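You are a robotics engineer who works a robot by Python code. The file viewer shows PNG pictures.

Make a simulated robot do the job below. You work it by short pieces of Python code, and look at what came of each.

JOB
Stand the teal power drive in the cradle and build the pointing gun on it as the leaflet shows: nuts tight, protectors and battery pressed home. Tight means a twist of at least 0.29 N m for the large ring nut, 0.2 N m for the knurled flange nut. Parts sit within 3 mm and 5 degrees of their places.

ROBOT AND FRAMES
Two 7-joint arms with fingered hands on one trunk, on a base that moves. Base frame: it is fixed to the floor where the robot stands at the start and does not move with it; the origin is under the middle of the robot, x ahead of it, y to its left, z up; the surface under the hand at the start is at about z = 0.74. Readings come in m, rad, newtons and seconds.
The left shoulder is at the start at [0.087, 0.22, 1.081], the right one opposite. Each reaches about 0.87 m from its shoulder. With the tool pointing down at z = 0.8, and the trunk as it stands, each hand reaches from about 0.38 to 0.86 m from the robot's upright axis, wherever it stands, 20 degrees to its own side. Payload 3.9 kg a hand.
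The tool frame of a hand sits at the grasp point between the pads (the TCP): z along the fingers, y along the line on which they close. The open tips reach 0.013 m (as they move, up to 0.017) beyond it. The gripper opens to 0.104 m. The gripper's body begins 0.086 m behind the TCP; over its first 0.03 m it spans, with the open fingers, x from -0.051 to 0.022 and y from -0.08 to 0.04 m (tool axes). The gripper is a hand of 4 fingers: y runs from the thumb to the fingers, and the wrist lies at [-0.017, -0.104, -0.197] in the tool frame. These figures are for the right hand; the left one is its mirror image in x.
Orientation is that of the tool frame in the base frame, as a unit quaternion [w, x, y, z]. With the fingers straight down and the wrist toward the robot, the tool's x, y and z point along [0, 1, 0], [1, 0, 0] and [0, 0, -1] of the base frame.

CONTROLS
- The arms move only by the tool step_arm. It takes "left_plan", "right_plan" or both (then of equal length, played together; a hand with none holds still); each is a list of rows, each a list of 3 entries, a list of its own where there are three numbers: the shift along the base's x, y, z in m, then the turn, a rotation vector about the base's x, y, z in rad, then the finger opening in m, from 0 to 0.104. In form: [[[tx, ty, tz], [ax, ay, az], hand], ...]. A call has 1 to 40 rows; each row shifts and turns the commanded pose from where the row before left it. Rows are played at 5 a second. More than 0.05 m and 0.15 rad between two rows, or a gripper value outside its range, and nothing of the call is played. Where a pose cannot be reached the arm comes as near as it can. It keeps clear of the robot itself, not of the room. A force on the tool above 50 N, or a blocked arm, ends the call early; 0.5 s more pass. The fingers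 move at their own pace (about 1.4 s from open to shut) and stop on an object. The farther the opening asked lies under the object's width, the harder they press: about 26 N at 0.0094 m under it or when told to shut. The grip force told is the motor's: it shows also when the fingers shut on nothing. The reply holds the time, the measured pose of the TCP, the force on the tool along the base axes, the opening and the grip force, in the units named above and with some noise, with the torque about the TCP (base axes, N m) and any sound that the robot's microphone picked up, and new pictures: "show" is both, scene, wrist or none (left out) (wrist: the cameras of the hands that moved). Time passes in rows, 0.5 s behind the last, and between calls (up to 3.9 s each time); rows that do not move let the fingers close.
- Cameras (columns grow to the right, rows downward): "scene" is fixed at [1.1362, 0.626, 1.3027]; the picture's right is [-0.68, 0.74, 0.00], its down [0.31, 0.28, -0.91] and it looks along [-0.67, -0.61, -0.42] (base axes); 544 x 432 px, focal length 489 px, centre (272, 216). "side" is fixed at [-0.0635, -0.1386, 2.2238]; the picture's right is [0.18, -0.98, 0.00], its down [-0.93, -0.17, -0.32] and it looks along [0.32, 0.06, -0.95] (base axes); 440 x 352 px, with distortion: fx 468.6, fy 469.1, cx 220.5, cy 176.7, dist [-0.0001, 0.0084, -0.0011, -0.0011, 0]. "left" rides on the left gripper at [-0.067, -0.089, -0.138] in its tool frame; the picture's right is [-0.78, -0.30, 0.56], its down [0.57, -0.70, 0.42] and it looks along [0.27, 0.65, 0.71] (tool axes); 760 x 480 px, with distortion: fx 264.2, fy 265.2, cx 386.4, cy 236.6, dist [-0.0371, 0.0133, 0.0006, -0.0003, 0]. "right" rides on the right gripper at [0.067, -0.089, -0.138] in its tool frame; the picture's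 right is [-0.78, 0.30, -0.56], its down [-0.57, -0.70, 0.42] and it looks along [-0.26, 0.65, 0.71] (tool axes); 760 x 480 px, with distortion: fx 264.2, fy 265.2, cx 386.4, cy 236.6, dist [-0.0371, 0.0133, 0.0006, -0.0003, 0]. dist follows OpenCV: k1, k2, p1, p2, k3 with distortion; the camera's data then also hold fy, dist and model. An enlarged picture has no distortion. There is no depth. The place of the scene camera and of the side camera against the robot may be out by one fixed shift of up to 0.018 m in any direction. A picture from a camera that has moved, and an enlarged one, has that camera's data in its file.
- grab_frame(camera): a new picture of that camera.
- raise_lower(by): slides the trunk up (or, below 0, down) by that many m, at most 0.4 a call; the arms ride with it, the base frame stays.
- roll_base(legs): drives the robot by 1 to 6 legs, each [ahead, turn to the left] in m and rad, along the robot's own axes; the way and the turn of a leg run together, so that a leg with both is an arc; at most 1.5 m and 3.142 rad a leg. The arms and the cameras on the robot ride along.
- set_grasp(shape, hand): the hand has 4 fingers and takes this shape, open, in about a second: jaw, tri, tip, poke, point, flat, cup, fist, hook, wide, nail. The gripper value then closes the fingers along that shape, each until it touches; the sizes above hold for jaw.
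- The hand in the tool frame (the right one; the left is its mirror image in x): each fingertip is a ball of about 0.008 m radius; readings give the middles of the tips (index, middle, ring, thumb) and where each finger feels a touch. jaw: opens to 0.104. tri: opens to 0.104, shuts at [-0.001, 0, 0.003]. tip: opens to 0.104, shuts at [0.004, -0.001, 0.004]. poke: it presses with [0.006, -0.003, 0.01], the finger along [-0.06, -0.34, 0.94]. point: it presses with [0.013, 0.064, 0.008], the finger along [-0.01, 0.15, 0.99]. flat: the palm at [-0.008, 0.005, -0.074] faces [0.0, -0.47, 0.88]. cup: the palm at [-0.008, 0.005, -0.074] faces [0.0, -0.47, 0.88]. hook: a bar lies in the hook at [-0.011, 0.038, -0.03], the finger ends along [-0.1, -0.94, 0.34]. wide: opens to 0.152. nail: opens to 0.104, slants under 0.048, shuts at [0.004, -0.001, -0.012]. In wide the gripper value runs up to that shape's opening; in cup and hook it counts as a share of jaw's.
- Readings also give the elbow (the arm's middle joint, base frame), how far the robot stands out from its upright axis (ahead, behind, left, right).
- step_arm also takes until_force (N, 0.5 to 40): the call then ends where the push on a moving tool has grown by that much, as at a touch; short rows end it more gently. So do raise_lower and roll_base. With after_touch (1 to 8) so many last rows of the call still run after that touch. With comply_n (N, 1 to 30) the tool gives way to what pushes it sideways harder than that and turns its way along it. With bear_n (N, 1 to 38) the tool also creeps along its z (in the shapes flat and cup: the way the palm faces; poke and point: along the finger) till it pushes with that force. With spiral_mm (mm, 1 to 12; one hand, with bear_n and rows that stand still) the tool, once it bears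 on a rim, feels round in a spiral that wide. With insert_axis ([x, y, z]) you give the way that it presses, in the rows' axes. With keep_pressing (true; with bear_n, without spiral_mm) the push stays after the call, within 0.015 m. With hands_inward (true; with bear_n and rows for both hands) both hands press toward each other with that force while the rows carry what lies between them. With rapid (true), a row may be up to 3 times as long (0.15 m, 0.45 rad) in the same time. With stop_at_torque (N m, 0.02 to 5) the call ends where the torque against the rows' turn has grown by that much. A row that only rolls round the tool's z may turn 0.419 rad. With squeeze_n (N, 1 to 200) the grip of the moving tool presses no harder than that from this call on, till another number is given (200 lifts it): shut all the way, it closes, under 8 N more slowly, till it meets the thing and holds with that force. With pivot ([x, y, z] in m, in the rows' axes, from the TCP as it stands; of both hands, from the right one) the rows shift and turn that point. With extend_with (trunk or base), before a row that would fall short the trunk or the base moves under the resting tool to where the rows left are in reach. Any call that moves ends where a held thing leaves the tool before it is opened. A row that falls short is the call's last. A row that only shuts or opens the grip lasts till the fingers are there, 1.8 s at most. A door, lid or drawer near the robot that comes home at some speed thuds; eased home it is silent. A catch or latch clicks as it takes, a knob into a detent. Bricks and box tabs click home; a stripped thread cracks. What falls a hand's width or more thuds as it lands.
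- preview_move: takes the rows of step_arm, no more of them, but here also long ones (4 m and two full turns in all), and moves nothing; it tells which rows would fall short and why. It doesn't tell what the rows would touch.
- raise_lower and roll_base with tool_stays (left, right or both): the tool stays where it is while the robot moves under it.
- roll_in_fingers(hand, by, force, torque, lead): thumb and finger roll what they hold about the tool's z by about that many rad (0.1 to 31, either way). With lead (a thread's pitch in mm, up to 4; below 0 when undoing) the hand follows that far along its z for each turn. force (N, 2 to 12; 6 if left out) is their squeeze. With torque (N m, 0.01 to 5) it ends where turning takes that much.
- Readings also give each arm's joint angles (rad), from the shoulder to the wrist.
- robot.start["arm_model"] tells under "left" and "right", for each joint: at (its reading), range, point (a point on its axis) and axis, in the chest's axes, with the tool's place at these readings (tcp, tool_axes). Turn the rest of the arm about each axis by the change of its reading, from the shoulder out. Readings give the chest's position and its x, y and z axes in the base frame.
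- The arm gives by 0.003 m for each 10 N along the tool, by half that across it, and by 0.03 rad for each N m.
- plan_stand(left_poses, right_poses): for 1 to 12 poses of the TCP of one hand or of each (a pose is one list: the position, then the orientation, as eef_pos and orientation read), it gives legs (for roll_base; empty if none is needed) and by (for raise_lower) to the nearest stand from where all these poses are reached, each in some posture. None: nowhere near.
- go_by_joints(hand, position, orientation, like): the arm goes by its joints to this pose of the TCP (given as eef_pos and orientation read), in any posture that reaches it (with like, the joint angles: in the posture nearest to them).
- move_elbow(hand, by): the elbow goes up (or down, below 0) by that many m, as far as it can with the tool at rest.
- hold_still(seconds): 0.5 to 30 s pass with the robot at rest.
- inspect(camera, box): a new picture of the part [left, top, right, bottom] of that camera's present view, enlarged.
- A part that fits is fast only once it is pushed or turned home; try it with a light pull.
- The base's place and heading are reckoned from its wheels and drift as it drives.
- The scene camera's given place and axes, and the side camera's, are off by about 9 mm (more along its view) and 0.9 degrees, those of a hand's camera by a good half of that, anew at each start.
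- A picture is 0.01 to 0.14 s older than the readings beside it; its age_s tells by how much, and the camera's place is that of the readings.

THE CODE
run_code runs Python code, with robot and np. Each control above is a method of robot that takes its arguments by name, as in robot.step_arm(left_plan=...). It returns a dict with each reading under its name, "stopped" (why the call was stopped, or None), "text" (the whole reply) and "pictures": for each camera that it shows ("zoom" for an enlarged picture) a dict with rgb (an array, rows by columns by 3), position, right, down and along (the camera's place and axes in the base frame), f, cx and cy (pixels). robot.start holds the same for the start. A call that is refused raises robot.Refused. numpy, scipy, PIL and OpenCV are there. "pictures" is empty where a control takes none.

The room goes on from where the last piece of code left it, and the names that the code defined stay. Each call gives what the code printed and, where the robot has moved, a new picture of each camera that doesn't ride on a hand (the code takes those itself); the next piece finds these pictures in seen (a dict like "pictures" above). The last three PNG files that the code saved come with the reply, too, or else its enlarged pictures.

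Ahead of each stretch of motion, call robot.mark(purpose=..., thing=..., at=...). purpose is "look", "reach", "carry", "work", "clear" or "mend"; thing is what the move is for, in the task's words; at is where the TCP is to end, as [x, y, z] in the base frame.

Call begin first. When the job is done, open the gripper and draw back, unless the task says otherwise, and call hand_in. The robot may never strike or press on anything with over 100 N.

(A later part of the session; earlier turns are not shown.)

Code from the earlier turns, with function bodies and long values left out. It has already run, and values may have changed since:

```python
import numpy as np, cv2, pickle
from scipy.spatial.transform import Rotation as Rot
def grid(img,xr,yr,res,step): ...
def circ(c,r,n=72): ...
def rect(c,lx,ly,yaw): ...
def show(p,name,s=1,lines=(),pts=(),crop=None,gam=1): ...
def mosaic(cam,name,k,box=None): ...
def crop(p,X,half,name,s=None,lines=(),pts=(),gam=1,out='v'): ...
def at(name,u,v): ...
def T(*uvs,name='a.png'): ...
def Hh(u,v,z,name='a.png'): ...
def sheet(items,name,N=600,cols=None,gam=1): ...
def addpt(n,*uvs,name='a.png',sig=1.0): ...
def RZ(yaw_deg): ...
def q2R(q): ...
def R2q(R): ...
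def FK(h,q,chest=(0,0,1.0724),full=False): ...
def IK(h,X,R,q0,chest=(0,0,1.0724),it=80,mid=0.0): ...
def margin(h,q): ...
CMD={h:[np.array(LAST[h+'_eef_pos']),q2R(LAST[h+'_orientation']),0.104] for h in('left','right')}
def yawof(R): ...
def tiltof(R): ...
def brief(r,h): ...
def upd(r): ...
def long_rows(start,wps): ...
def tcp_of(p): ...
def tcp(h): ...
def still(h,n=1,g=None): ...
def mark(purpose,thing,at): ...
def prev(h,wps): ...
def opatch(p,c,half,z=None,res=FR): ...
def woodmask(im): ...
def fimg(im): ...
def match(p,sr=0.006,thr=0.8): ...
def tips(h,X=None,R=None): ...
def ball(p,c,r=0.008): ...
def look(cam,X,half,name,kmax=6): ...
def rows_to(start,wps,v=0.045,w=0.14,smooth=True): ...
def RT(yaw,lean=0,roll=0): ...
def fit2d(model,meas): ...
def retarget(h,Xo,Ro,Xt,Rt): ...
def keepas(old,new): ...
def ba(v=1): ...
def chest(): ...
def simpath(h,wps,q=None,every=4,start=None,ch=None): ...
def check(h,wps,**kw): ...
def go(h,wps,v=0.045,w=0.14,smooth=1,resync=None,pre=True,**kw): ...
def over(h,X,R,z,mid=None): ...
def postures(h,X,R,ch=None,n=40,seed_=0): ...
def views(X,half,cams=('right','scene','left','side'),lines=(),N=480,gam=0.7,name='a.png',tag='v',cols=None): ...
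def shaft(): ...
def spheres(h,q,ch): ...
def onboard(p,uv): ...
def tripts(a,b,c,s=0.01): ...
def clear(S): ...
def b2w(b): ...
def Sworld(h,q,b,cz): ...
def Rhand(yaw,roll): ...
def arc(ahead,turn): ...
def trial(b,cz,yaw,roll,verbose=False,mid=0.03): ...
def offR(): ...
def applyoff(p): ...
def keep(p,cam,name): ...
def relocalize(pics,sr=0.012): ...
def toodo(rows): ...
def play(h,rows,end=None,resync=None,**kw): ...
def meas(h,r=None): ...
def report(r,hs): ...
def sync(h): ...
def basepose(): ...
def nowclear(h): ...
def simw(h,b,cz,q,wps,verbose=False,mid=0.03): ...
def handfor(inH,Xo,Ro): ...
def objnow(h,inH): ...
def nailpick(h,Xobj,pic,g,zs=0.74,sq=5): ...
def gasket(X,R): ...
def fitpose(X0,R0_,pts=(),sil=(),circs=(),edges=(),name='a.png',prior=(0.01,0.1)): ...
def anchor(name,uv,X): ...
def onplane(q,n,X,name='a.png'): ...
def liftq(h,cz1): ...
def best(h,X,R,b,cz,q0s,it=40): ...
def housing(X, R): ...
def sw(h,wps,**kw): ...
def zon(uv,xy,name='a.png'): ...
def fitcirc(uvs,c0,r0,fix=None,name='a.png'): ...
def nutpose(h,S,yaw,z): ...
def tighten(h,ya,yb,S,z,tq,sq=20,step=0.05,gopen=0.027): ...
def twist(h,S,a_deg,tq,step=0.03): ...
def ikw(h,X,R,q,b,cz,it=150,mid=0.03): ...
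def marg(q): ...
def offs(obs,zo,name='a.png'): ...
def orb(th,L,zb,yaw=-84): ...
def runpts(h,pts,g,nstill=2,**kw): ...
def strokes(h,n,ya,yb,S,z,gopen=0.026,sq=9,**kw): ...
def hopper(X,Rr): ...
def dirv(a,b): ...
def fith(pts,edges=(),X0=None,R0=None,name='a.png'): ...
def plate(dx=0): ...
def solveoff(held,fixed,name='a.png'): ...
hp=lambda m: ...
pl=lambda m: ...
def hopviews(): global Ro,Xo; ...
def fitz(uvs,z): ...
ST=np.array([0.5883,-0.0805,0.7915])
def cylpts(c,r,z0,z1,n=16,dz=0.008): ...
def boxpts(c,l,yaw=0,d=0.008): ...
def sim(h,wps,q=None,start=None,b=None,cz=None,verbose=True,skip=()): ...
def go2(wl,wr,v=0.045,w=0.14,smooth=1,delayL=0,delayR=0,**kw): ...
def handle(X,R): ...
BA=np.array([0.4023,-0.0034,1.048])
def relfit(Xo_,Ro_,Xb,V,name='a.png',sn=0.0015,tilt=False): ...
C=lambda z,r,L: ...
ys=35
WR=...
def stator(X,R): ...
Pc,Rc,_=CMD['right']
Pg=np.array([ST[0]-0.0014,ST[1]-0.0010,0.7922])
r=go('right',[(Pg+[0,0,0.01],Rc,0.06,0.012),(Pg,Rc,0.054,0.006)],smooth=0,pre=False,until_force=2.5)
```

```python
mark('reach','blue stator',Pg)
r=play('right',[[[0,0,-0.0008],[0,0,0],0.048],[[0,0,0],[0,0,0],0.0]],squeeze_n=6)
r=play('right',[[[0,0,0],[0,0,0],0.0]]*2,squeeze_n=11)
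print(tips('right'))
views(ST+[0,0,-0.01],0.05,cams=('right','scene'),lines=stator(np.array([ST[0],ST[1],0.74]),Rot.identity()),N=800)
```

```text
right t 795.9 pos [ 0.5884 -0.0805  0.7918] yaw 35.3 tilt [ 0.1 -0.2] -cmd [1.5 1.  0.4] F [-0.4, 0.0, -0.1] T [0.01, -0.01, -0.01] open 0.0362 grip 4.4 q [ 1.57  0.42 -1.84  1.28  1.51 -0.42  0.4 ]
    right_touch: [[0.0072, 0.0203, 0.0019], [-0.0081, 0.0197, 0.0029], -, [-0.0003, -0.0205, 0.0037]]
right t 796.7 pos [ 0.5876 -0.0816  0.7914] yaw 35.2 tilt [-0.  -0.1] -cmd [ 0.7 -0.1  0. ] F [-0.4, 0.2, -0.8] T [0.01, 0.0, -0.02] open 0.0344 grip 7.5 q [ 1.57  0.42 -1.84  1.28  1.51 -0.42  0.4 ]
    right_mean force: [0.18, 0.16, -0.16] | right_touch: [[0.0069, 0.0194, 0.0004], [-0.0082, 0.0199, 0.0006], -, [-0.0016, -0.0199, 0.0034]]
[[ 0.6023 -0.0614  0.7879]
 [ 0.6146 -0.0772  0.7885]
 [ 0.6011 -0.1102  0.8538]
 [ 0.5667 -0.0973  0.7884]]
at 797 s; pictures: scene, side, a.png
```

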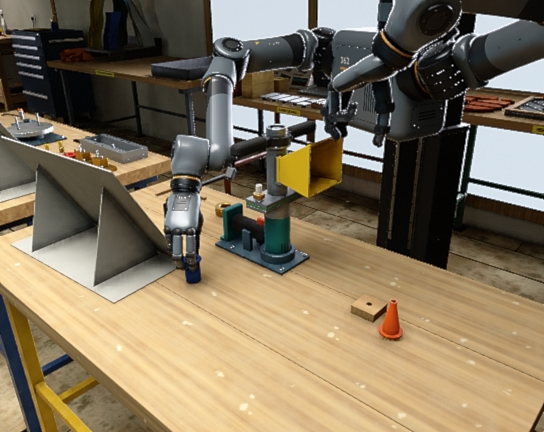

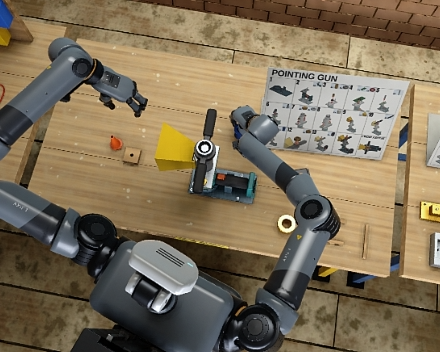

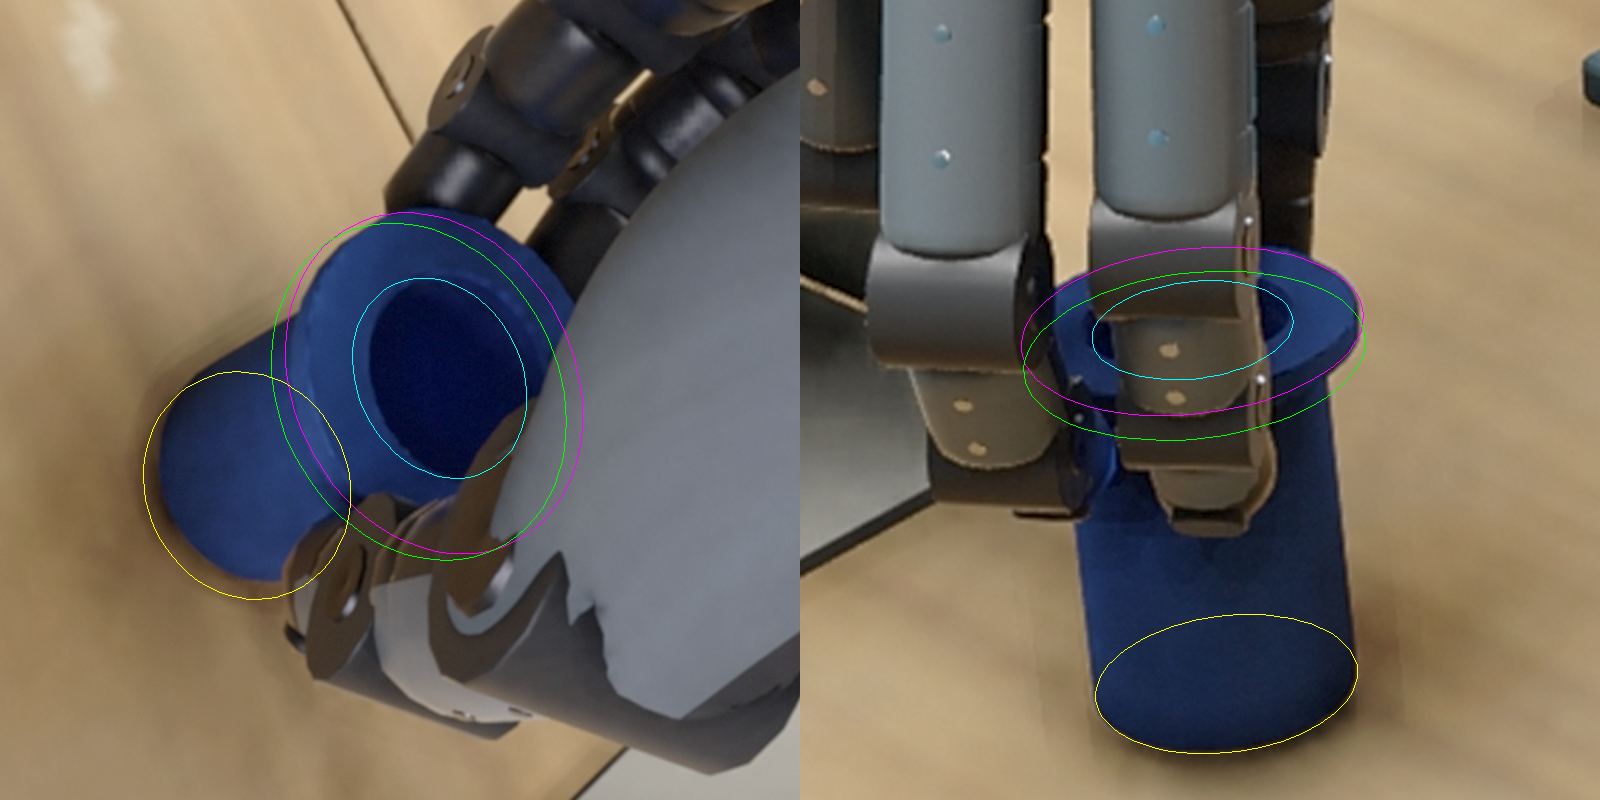

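```python
Pc,Rc,_=CMD['right']
Pt=np.array([BA[0],BA[1]-0.0005,1.110])
WR=[(Pc+[0,0,0.015],Rc,0.0,0.008),(np.array([0.58,-0.095,0.92]),Rc,0.0,0.04),(np.array([0.51,-0.11,1.10]),Rc,0.0),(np.array([0.425,-0.03,1.13]),Rc,0.0),(Pt+[0,0,0.008],Rc,0.0,0.02),(Pt,Rc,0.0,0.008)]
q,st=sim('right',WR,skip=('stator',))
mark('carry','blue stator',Pt)
r=go('right',WR)
Xo=tcp('right')[0]+[0,0,-0.051]
views(BA+[0,0,0.028],0.05,cams=('right','scene','left','side'),N=800,cols=2,gam=0.55)
```

```text
[ 0.587 -0.082  0.806] 35 e0.0000 dq0.06 [ 1.55  0.45 -1.78  1.31  1.48 -0.47  0.4 ] {'board': (0.025, 3), 'drive': (0.032, 0)}
[ 0.58  -0.095  0.92 ] 35 e0.0000 dq0.05 [ 1.57  0.63 -1.5   1.48  1.48 -0.75  0.33] {'board': (0.026, 9)}
[ 0.51 -0.11  1.1 ] 35 e0.0000 dq0.05 [ 1.68  0.88 -1.18  1.75  1.63 -1.1   0.38] {}
[ 0.425 -0.03   1.13 ] 35 e0.0000 dq0.05 [ 1.76  0.88 -1.12  2.01  1.58 -1.17  0.7 ] {}
[ 0.402 -0.004  1.118] 35 e0.0000 dq0.06 [ 1.78  0.85 -1.14  2.08  1.53 -1.17  0.81] {}
[ 0.402 -0.004  1.11 ] 35 e0.0000 dq0.02 [ 1.76  0.85 -1.15  2.09  1.51 -1.16  0.82] {}
right t 800.4 pos [ 0.4027 -0.0029  1.1084] yaw 35.1 tilt [-0.  0.] -cmd [ 0.4  1.  -1.6] F [0.0, 0.2, 0.1] T [-0.01, 0.0, 0.01] open 0.03 grip 10.9 q [ 2.18  0.92 -1.56  2.1   1.74 -0.83  0.81]
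    right_touch: [[0.0072, 0.0197, -0.0019], [-0.008, 0.0181, 0.0026], -, [-0.0008, -0.0176, 0.0026]]
at 800 s; pictures: scene, side, a.png
```

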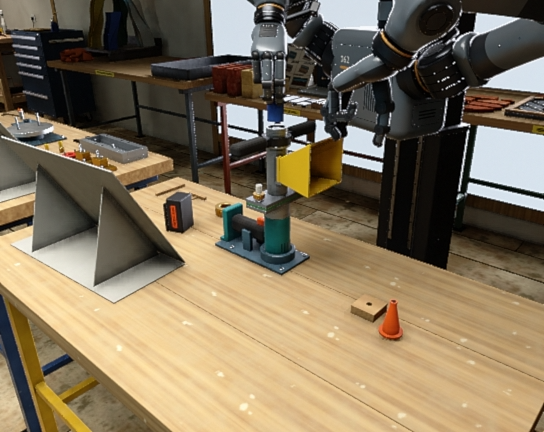

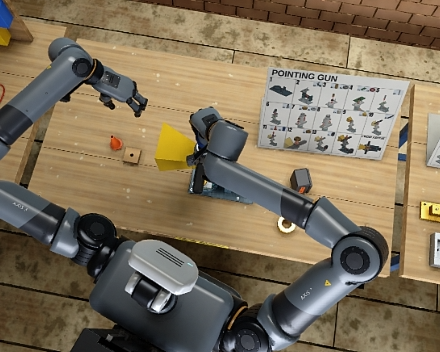

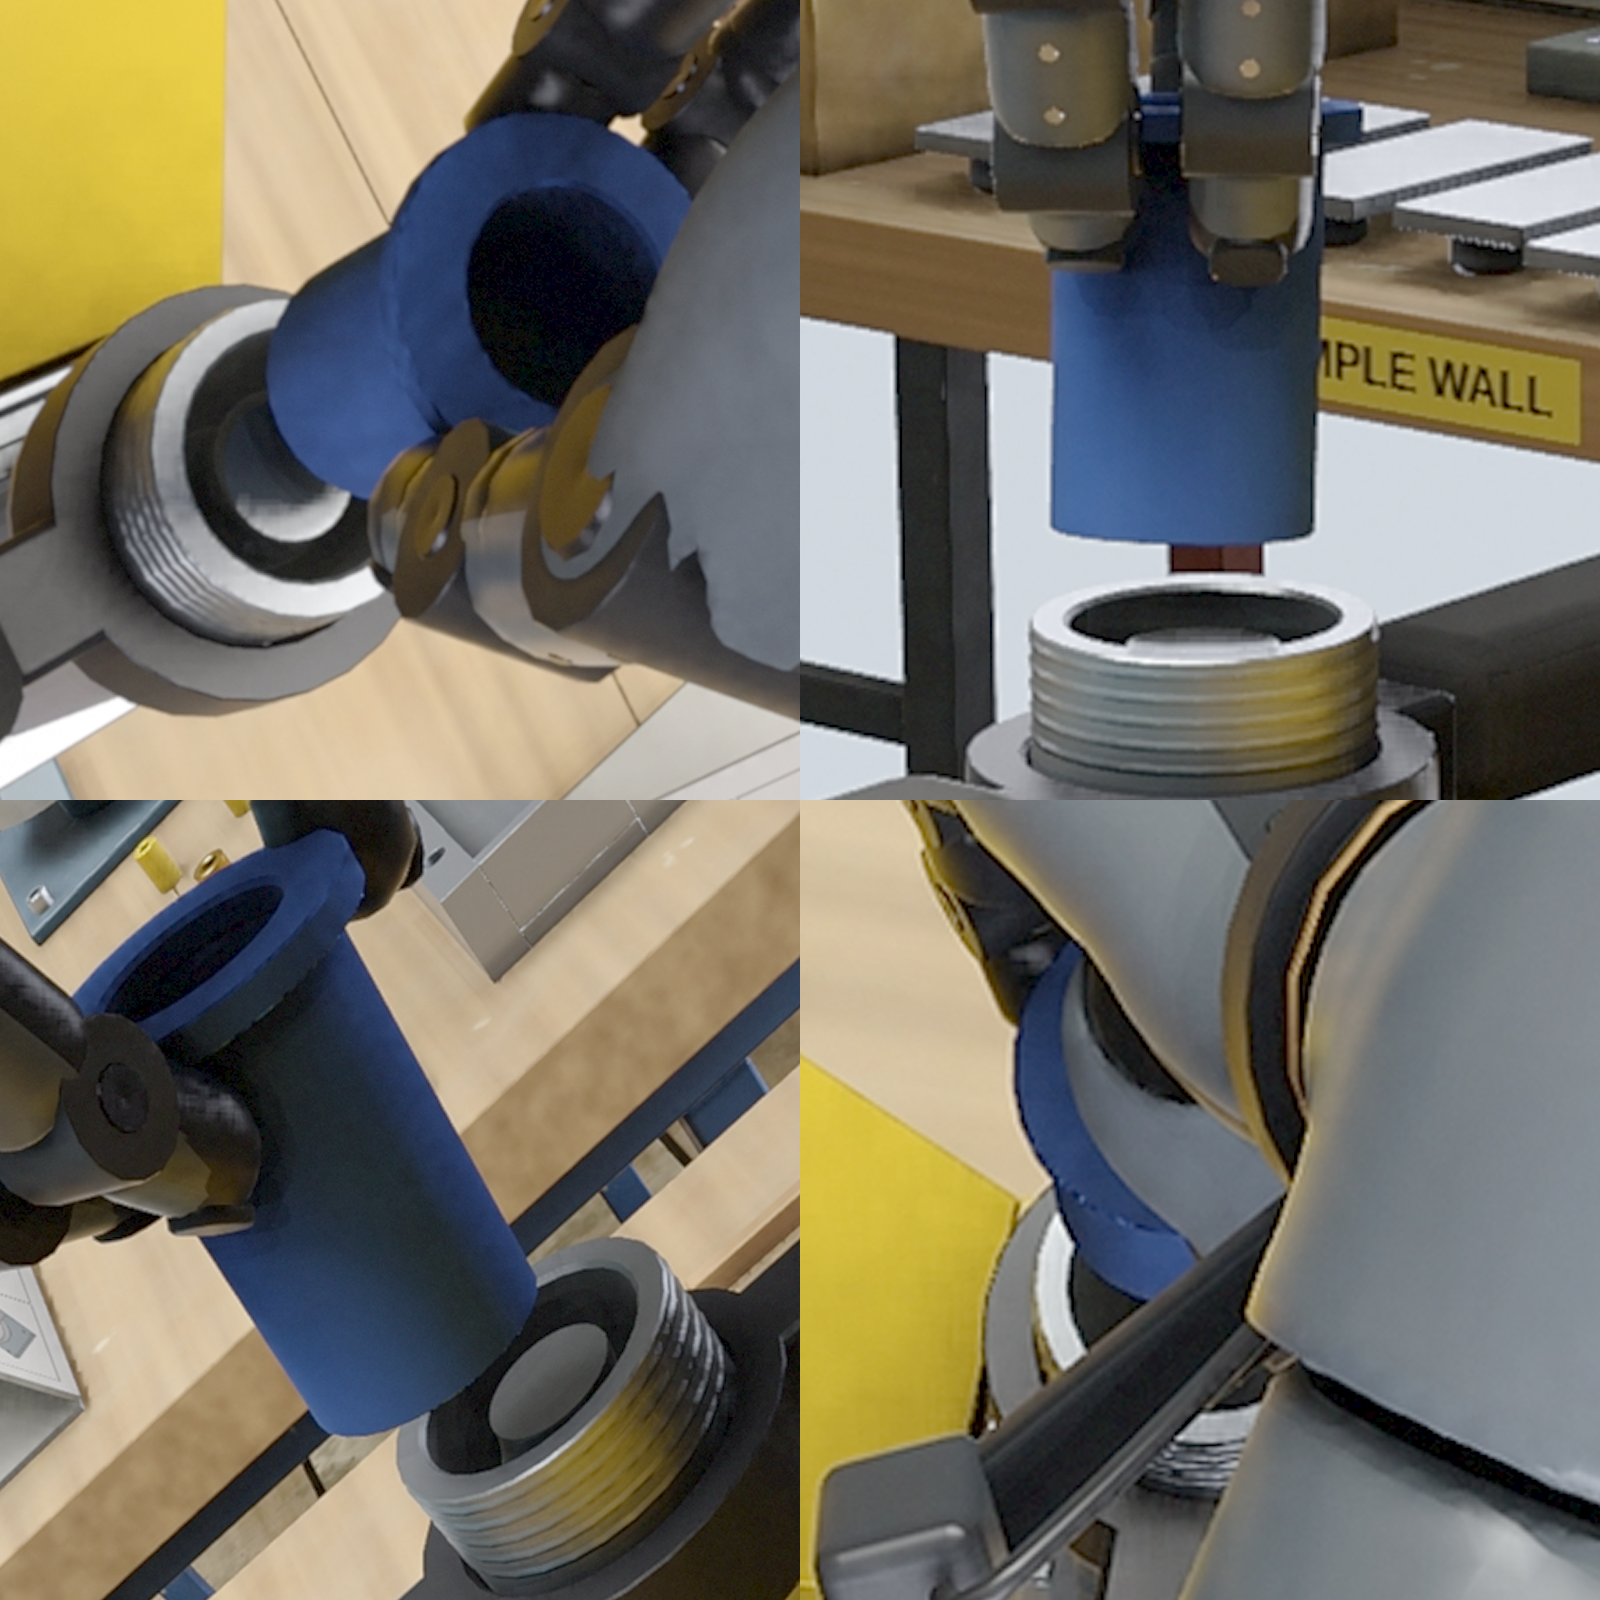

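```python
Xo=np.array([BA[0]+0.004,BA[1],1.060]); Ro=Rot.from_rotvec(np.radians(6)*np.array([0.574,-0.819,0]))
V=[(C(0.0515,0.0211,[(530,112),(600,125),(660,160),(440,160)])+C(0.0515,0.0124,[(468,290),(545,187),(500,365)])+C(0,0.0165,[(267,365),(285,440),(345,490),(290,300)])+C(0.048,0.0211,[(380,290),(395,370)]),
    C(0,0.022,[(270,300),(195,345),(155,430),(175,530),(250,600),(330,615)])+C(0,0.0173,[(185,430),(215,530),(290,583)])),
   (C(None,0.0165,[(1052,300),(1052,510),(1320,280),(1314,510)])+C(0,0.0165,[(1180,544),(1100,541),(1270,542)])+C(0.0515,0.0211,[(1362,106)]),
    C(0,0.022,[(1200,571),(1200,663),(1080,588),(1330,586),(1090,650),(1320,650)])+C(None,0.0222,[(1030,700),(1378,700)])),
   (C(None,0.0165,[(350,935),(530,1265),(205,1245),(312,1412)])+C(0,0.0165,[(350,1436),(430,1412),(510,1345)])+C(0.0515,0.0211,[(320,829),(230,865),(130,950)])+C(0.0515,0.0124,[(282,895),(195,995),(110,1010),(195,915)]),
    C(0,0.022,[(610,1238),(665,1275),(640,1375),(540,1468),(450,1495),(398,1455),(550,1255)]))]
rel,Rr=relfit(Xo,Ro,BA,V,tilt=True)
Xs=BA+rel
print(Xs, Xs+Rr.apply([0,0,0.05]), tcp('right')[0])
LL=stator(Xs,Rr)+[circ(BA,0.022)]
sheet([('v'+c,BA+[0,0,0.028],0.05,LL) for c in ('right','scene','left','side')],'b.png',N=600,cols=2,gam=0.55)
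```

```text
shift [4.28 4.22 1.48] rel mm [ 8.28  4.22 13.48] tilt [-6.85 -3.44] views [[1.2, 0.1, -1.2], [-0.1, -0.2, 0.4], [-0.0, 0.7, 0.5]] res [-0.2  0.1 -0.3  0.2 -0.2  0.   0.2 -0.2 -0.2  0.1 -0.  -0.2 -0.3  0.1  0.7  0.2  0.2  0.5  0.1 -0.3  0.1 -0.5  0.2 -0.2 -0.1 -0.1 -0.1 -0.3 -0.  -0.1 -0.4
 -0.2 -0.1 -0.1  0.3 -0.2 -0.2 -0.   0.  -0.2  0.   0.3  0.1 -0.   0.1 -0.4 -0.4  0.5  0.1  0.1  0.5 -0.2  0.3  0.3 -0.7 -0.1  0.8  0.3  0. ]
[0.4106 0.0008 1.0615] [ 0.4046 -0.0022  1.111 ] [ 0.4025 -0.0034  1.1082]
at 800 s; pictures: b.png
```

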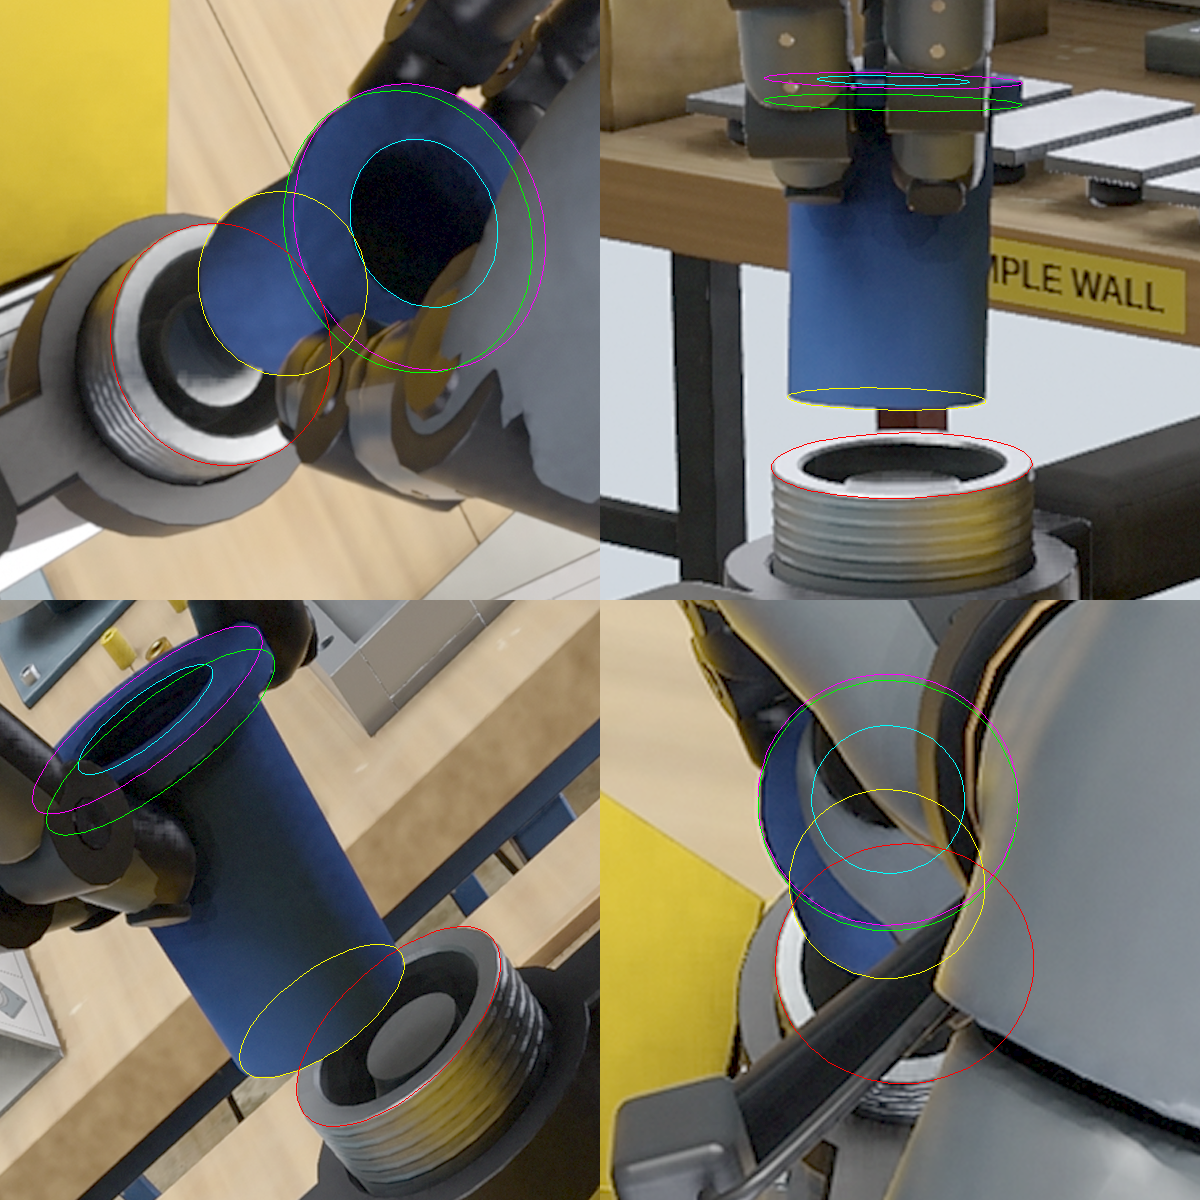

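```python
def level(h,Xs,Rs,Xt):
    a=Rs.apply([0,0,1]); v=np.cross(a,[0,0,1]); dR=Rot.from_rotvec(v/np.linalg.norm(v)*np.arcsin(np.linalg.norm(v)))
    Pc,Rc,_=CMD[h]; Xh,_=tcp(h)
    return Pc+(np.array(Xt)+dR.apply(Xh-Xs)-Xh),dR*Rc,dR
P1,R1,dR=level('right',Xs,Rr,BA+[0,0,0.004]); print(P1,tiltof(R1))
Xh,Rh=tcp('right'); SinH=(Rh.inv().apply(Xs-Xh),Rh.inv()*Rr)
sim('right',[(P1,R1,0),(P1-[0,0,0.04],R1,0)],skip=('stator',))
mark('carry','blue stator',P1)
r=go('right',[(P1+[0,0,0.004],R1,0.0,0.004),(P1,R1,0.0,0.002)],w=0.04,smooth=0,pre=False,until_force=2)
Xo,Ro=objnow('right',SinH); print((Xo-BA)*1e3,np.degrees(Ro.apply([0,0,1])[:2]))
views(BA+[0,0,0.024],0.045,cams=('right','scene','left'),lines=stator(Xo,Ro)+[circ(BA,0.022)],N=800,cols=2,gam=0.55)
```

```text
[ 0.3997 -0.0053  1.1013] [-6.8504 -3.4391]
[ 0.4   -0.005  1.101] 35 e0.0000 dq0.09 [ 2.09  0.86 -1.46  2.    1.84 -1.    0.72] {}
[ 0.4   -0.005  1.061] 35 e0.0000 dq0.07 [ 2.    0.84 -1.47  2.06  1.7  -0.97  0.79] {'barrel': (0.02, 8), 'handle': (0.035, 8)}
right t 801.9 pos [ 0.3989 -0.005   1.1002] yaw 35.1 tilt [-6.7 -3.5] -cmd [-0.8  0.3 -1.2] F [-0.4, -0.2, -0.1] T [0.02, -0.01, 0.0] open 0.0294 grip 10.9 q [ 2.16  0.86 -1.52  2.    1.88 -0.95  0.71]
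    right_touch: [[0.0075, 0.0198, -0.0004], [-0.008, 0.0186, 0.0023], -, [-0.0002, -0.018, 0.0017]]
[-1.4651 -0.6981  4.9611] [-0.1745  0.0643]
at 802 s; pictures: scene, side, a.png
```

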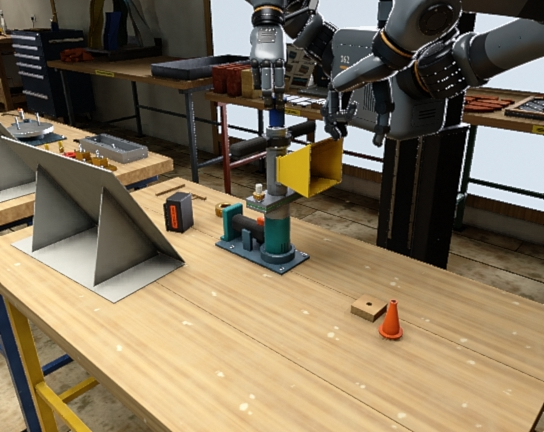

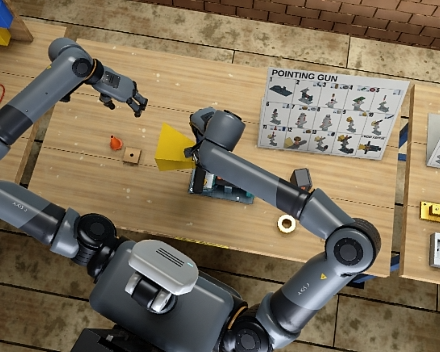

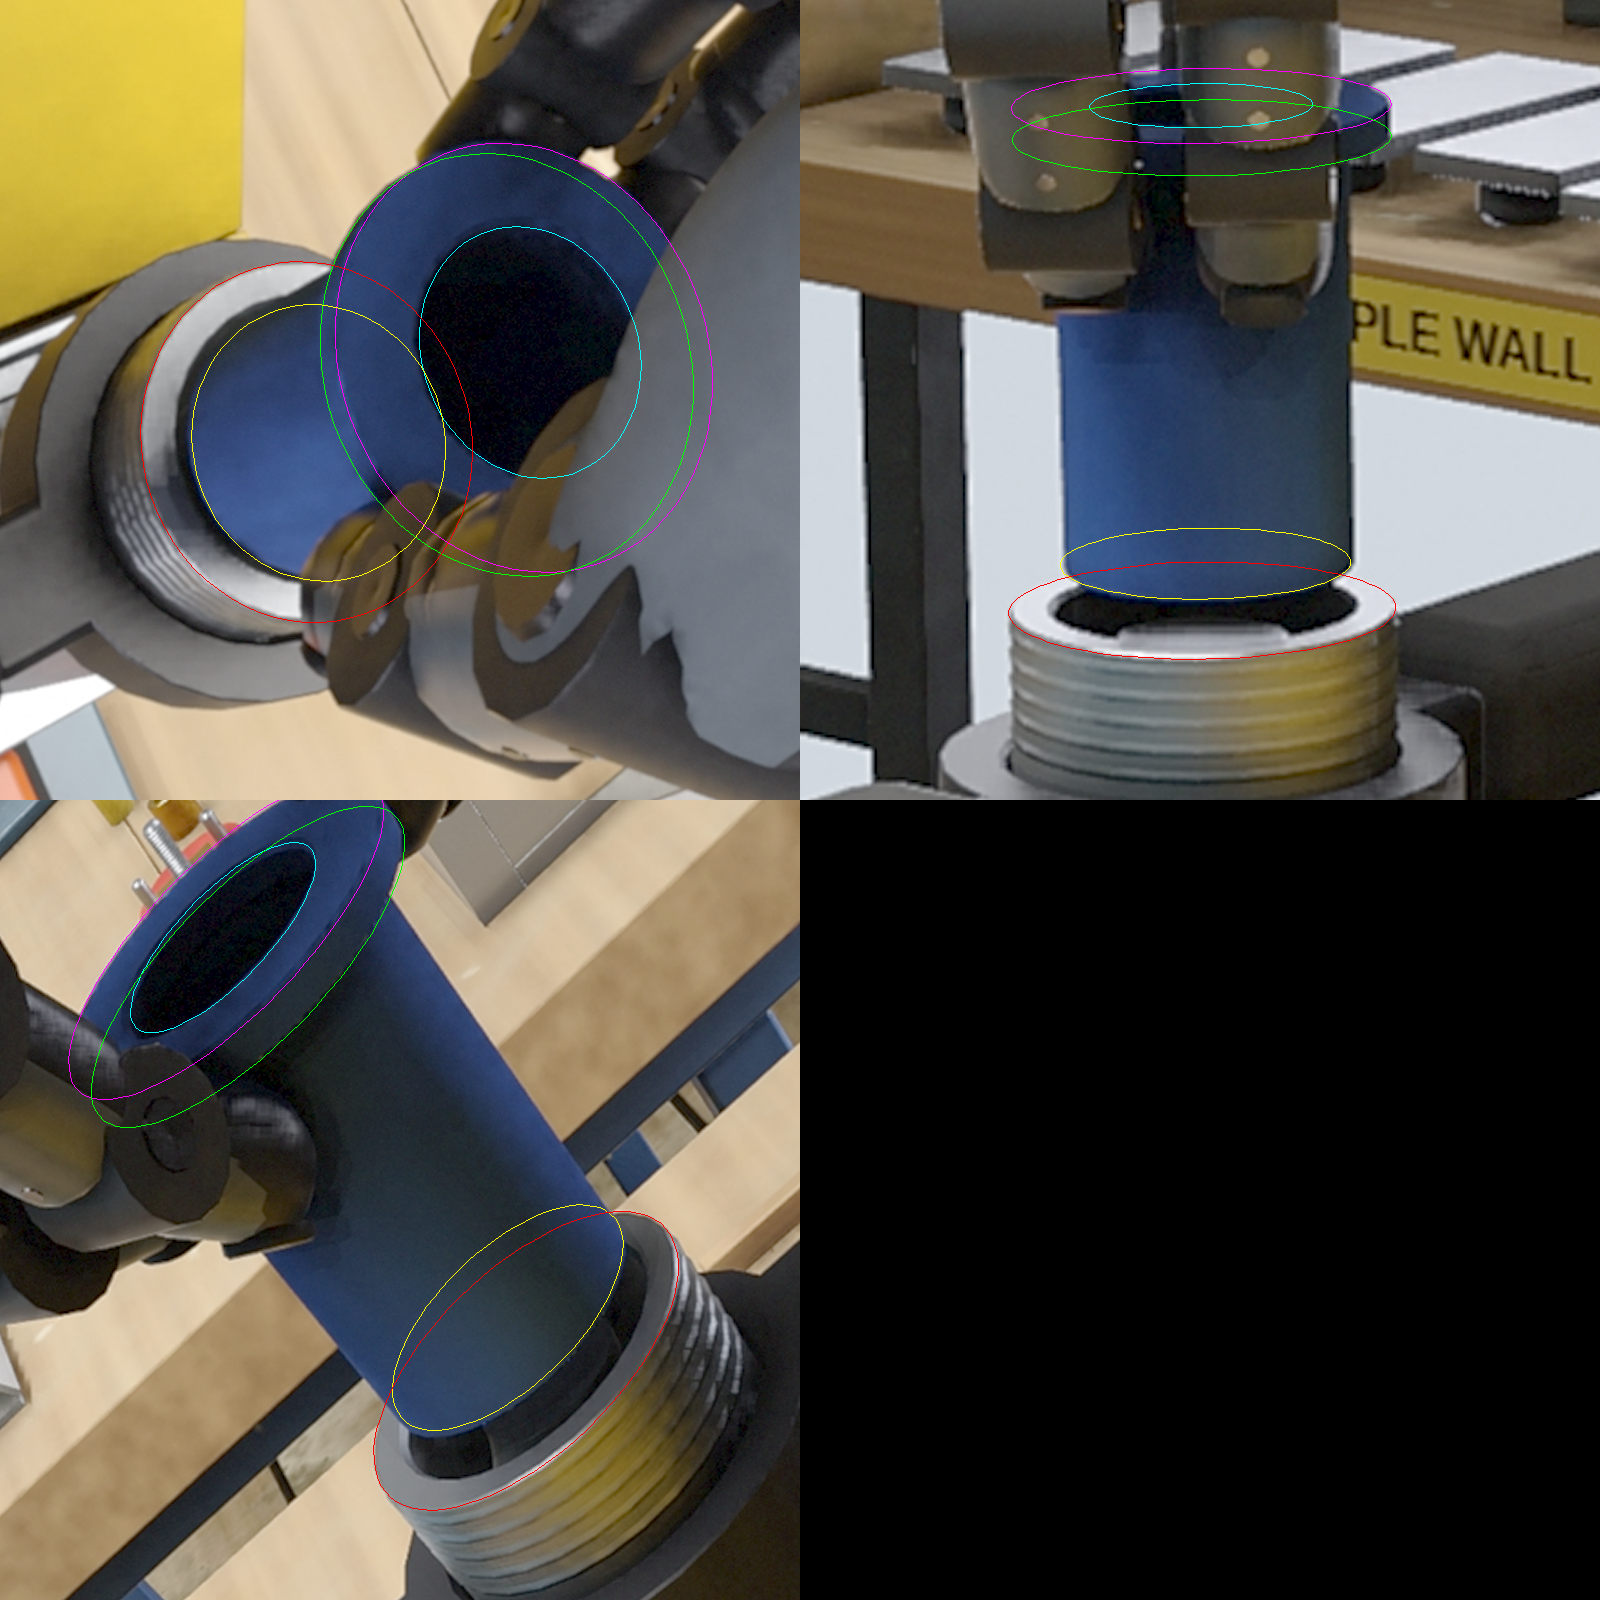

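```python
Pc,Rc,_=CMD['right']
P1=Pc+[0.0008,0.0003,-0.003]; P2=P1+[0,0,-0.012]
mark('carry','blue stator',P2)
r=go('right',[(P1,Rc,0.0,0.001),(P2,Rc,0.0,0.001)],smooth=0,pre=False,until_force=1.5)
Xo,Ro=objnow('right',SinH); print((Xo-BA)*1e3,np.degrees(Ro.apply([0,0,1])[:2]))
views(BA+[0,0,0.018],0.045,cams=('right','scene','left'),lines=stator(Xo,Ro)+[circ(BA,0.022)],N=640,cols=3,gam=0.55)
```

```text
right t 805.4 pos [ 0.4006 -0.0047  1.0862] yaw 35.1 tilt [-6.8 -3.4] -cmd [ 0.1  0.2 -0.1] F [-0.6, 0.2, -0.8] T [0.03, -0.01, -0.02] open 0.0293 grip 11.2 q [ 2.15  0.85 -1.56  2.02  1.85 -0.91  0.73]
    right_touch: [[0.0073, 0.02, -0.0007], [-0.0076, 0.0177, 0.0038], -, [-0.0013, -0.0179, 0.0013]]
[ 1.3657  0.1505 -9.3295] [-0.126   0.0209]
at 805 s; pictures: scene, side, a.png
```

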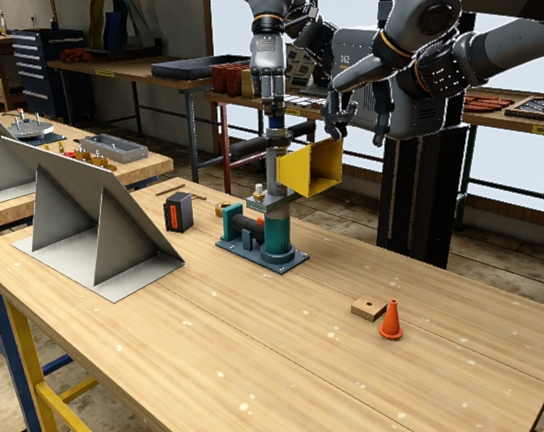

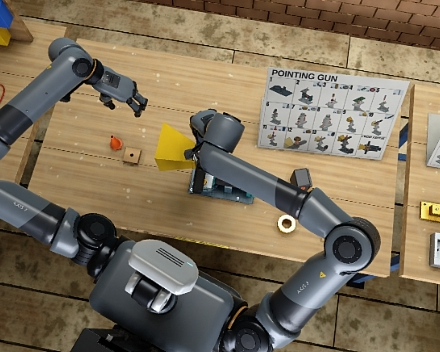

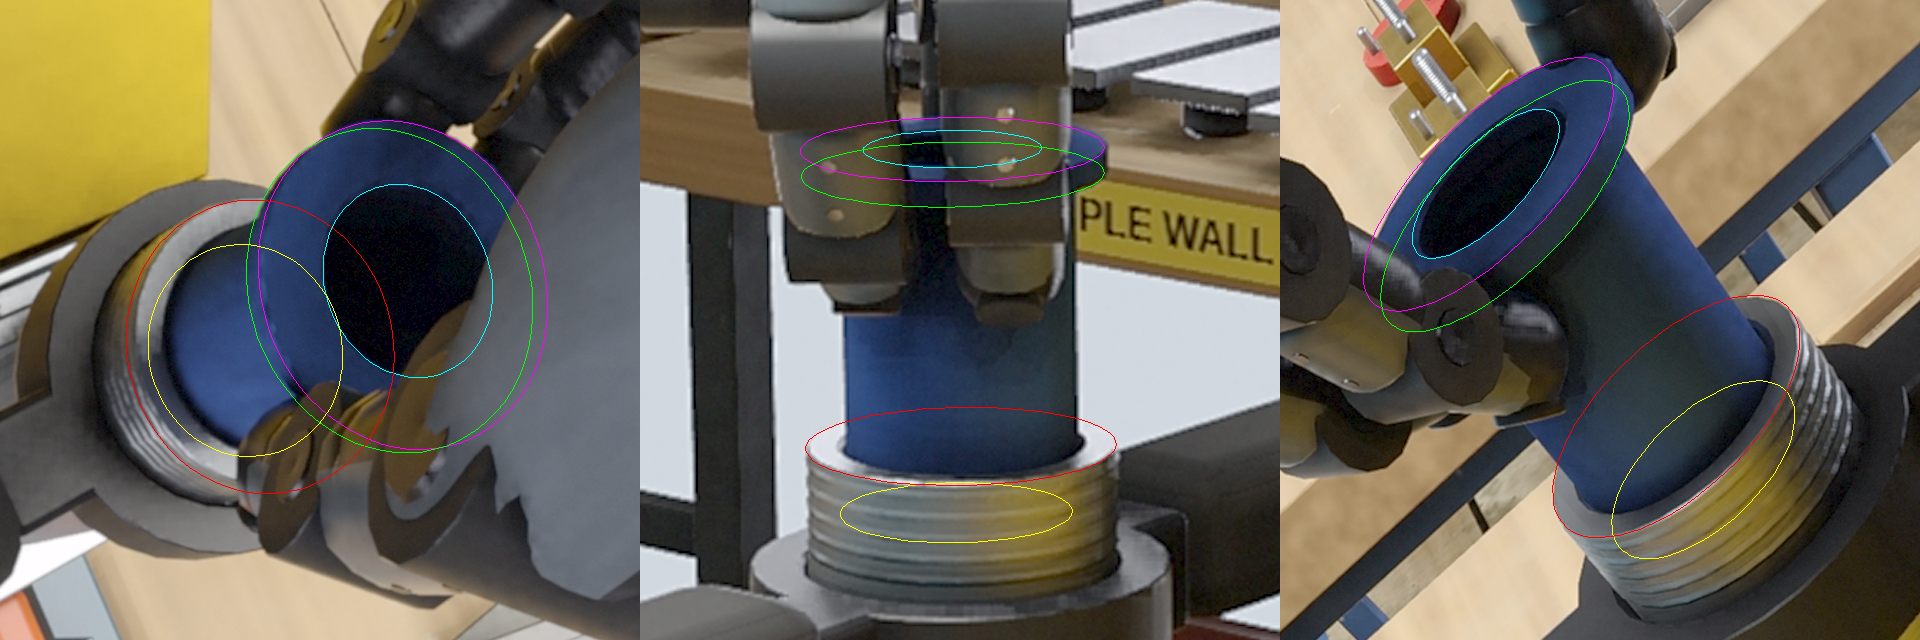

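```python
Pc,Rc,_=CMD['right']
P1=Pc+[-0.0003,0.0,-0.0195]
mark('carry','blue stator',P1)
r=go('right',[(P1,Rc,0.0,0.002)],smooth=0,pre=False,until_force=2.5)
Xo,Ro=objnow('right',SinH); print((Xo-BA)*1e3,np.degrees(Ro.apply([0,0,1])[:2]))
views(BA+[0,0,0.012],0.04,cams=('right','scene','left'),N=640,cols=3,gam=0.55)
```

```text
right t 807.7 pos [ 0.401  -0.0045  1.0669] yaw 35.1 tilt [-6.7 -3.4] -cmd [0.8 0.5 0.1] F [0.2, -0.5, -0.6] T [0.0, 0.01, 0.01] open 0.0293 grip 10.7 q [ 2.13  0.84 -1.59  2.04  1.8  -0.88  0.76]
    right_touch: [[0.0072, 0.02, -0.0011], [-0.0078, 0.0187, 0.0034], -, [0.0001, -0.0177, 0.0018]]
[  0.7003   0.3088 -28.9158] [-0.1364  0.0011]
at 808 s; pictures: scene, side, a.png
```

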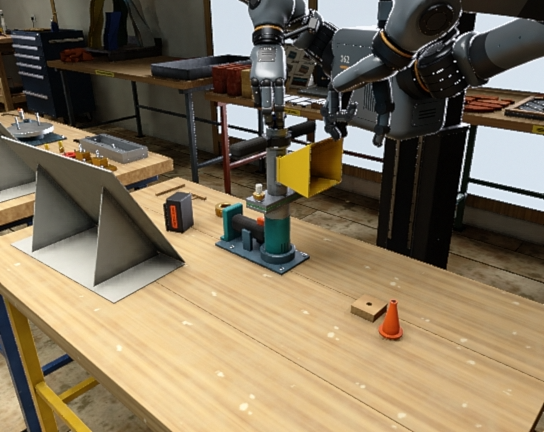

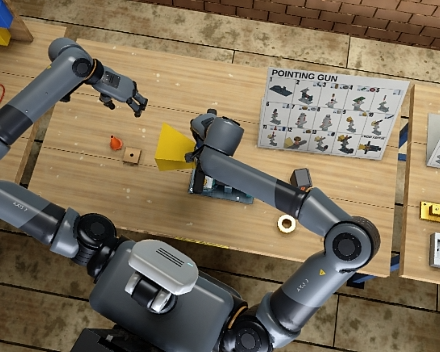

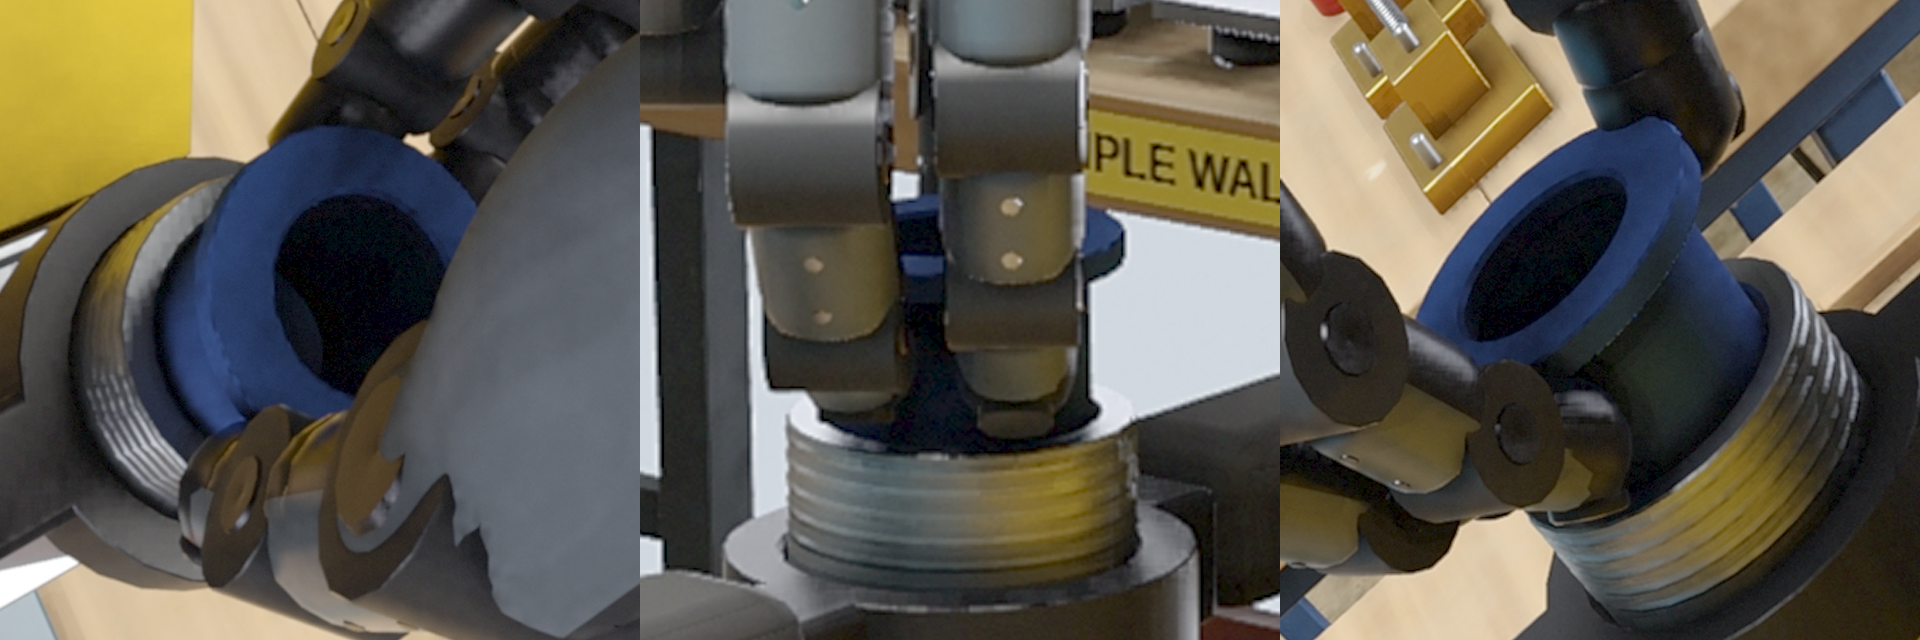

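```python
mark('clear','blue stator',CMD['right'][0])
r=play('right',[[[0,0,0],[0,0,0],g] for g in (0.036,0.040,0.044,0.048,0.056)],squeeze_n=7)
print(r.get('heard'))
views(BA+[0,0,0.012],0.04,cams=('right','scene','left'),lines=stator(BA-[0,0,0.048],Rot.identity())[:3],N=640,cols=3,gam=0.55)
```

```text
right t 810.4 pos [ 0.4012 -0.0044  1.0667] yaw 35.1 tilt [-6.7 -3.4] -cmd [ 1.   0.6 -0.1] F [0.5, -0.3, 0.4] T [0.01, 0.01, 0.01] open 0.0545 grip 0.0 q [ 2.13  0.84 -1.59  2.04  1.8  -0.88  0.76]
    right_mean force: [0.01, -0.11, 0.02]
None
at 810 s; pictures: scene, side, a.png
```

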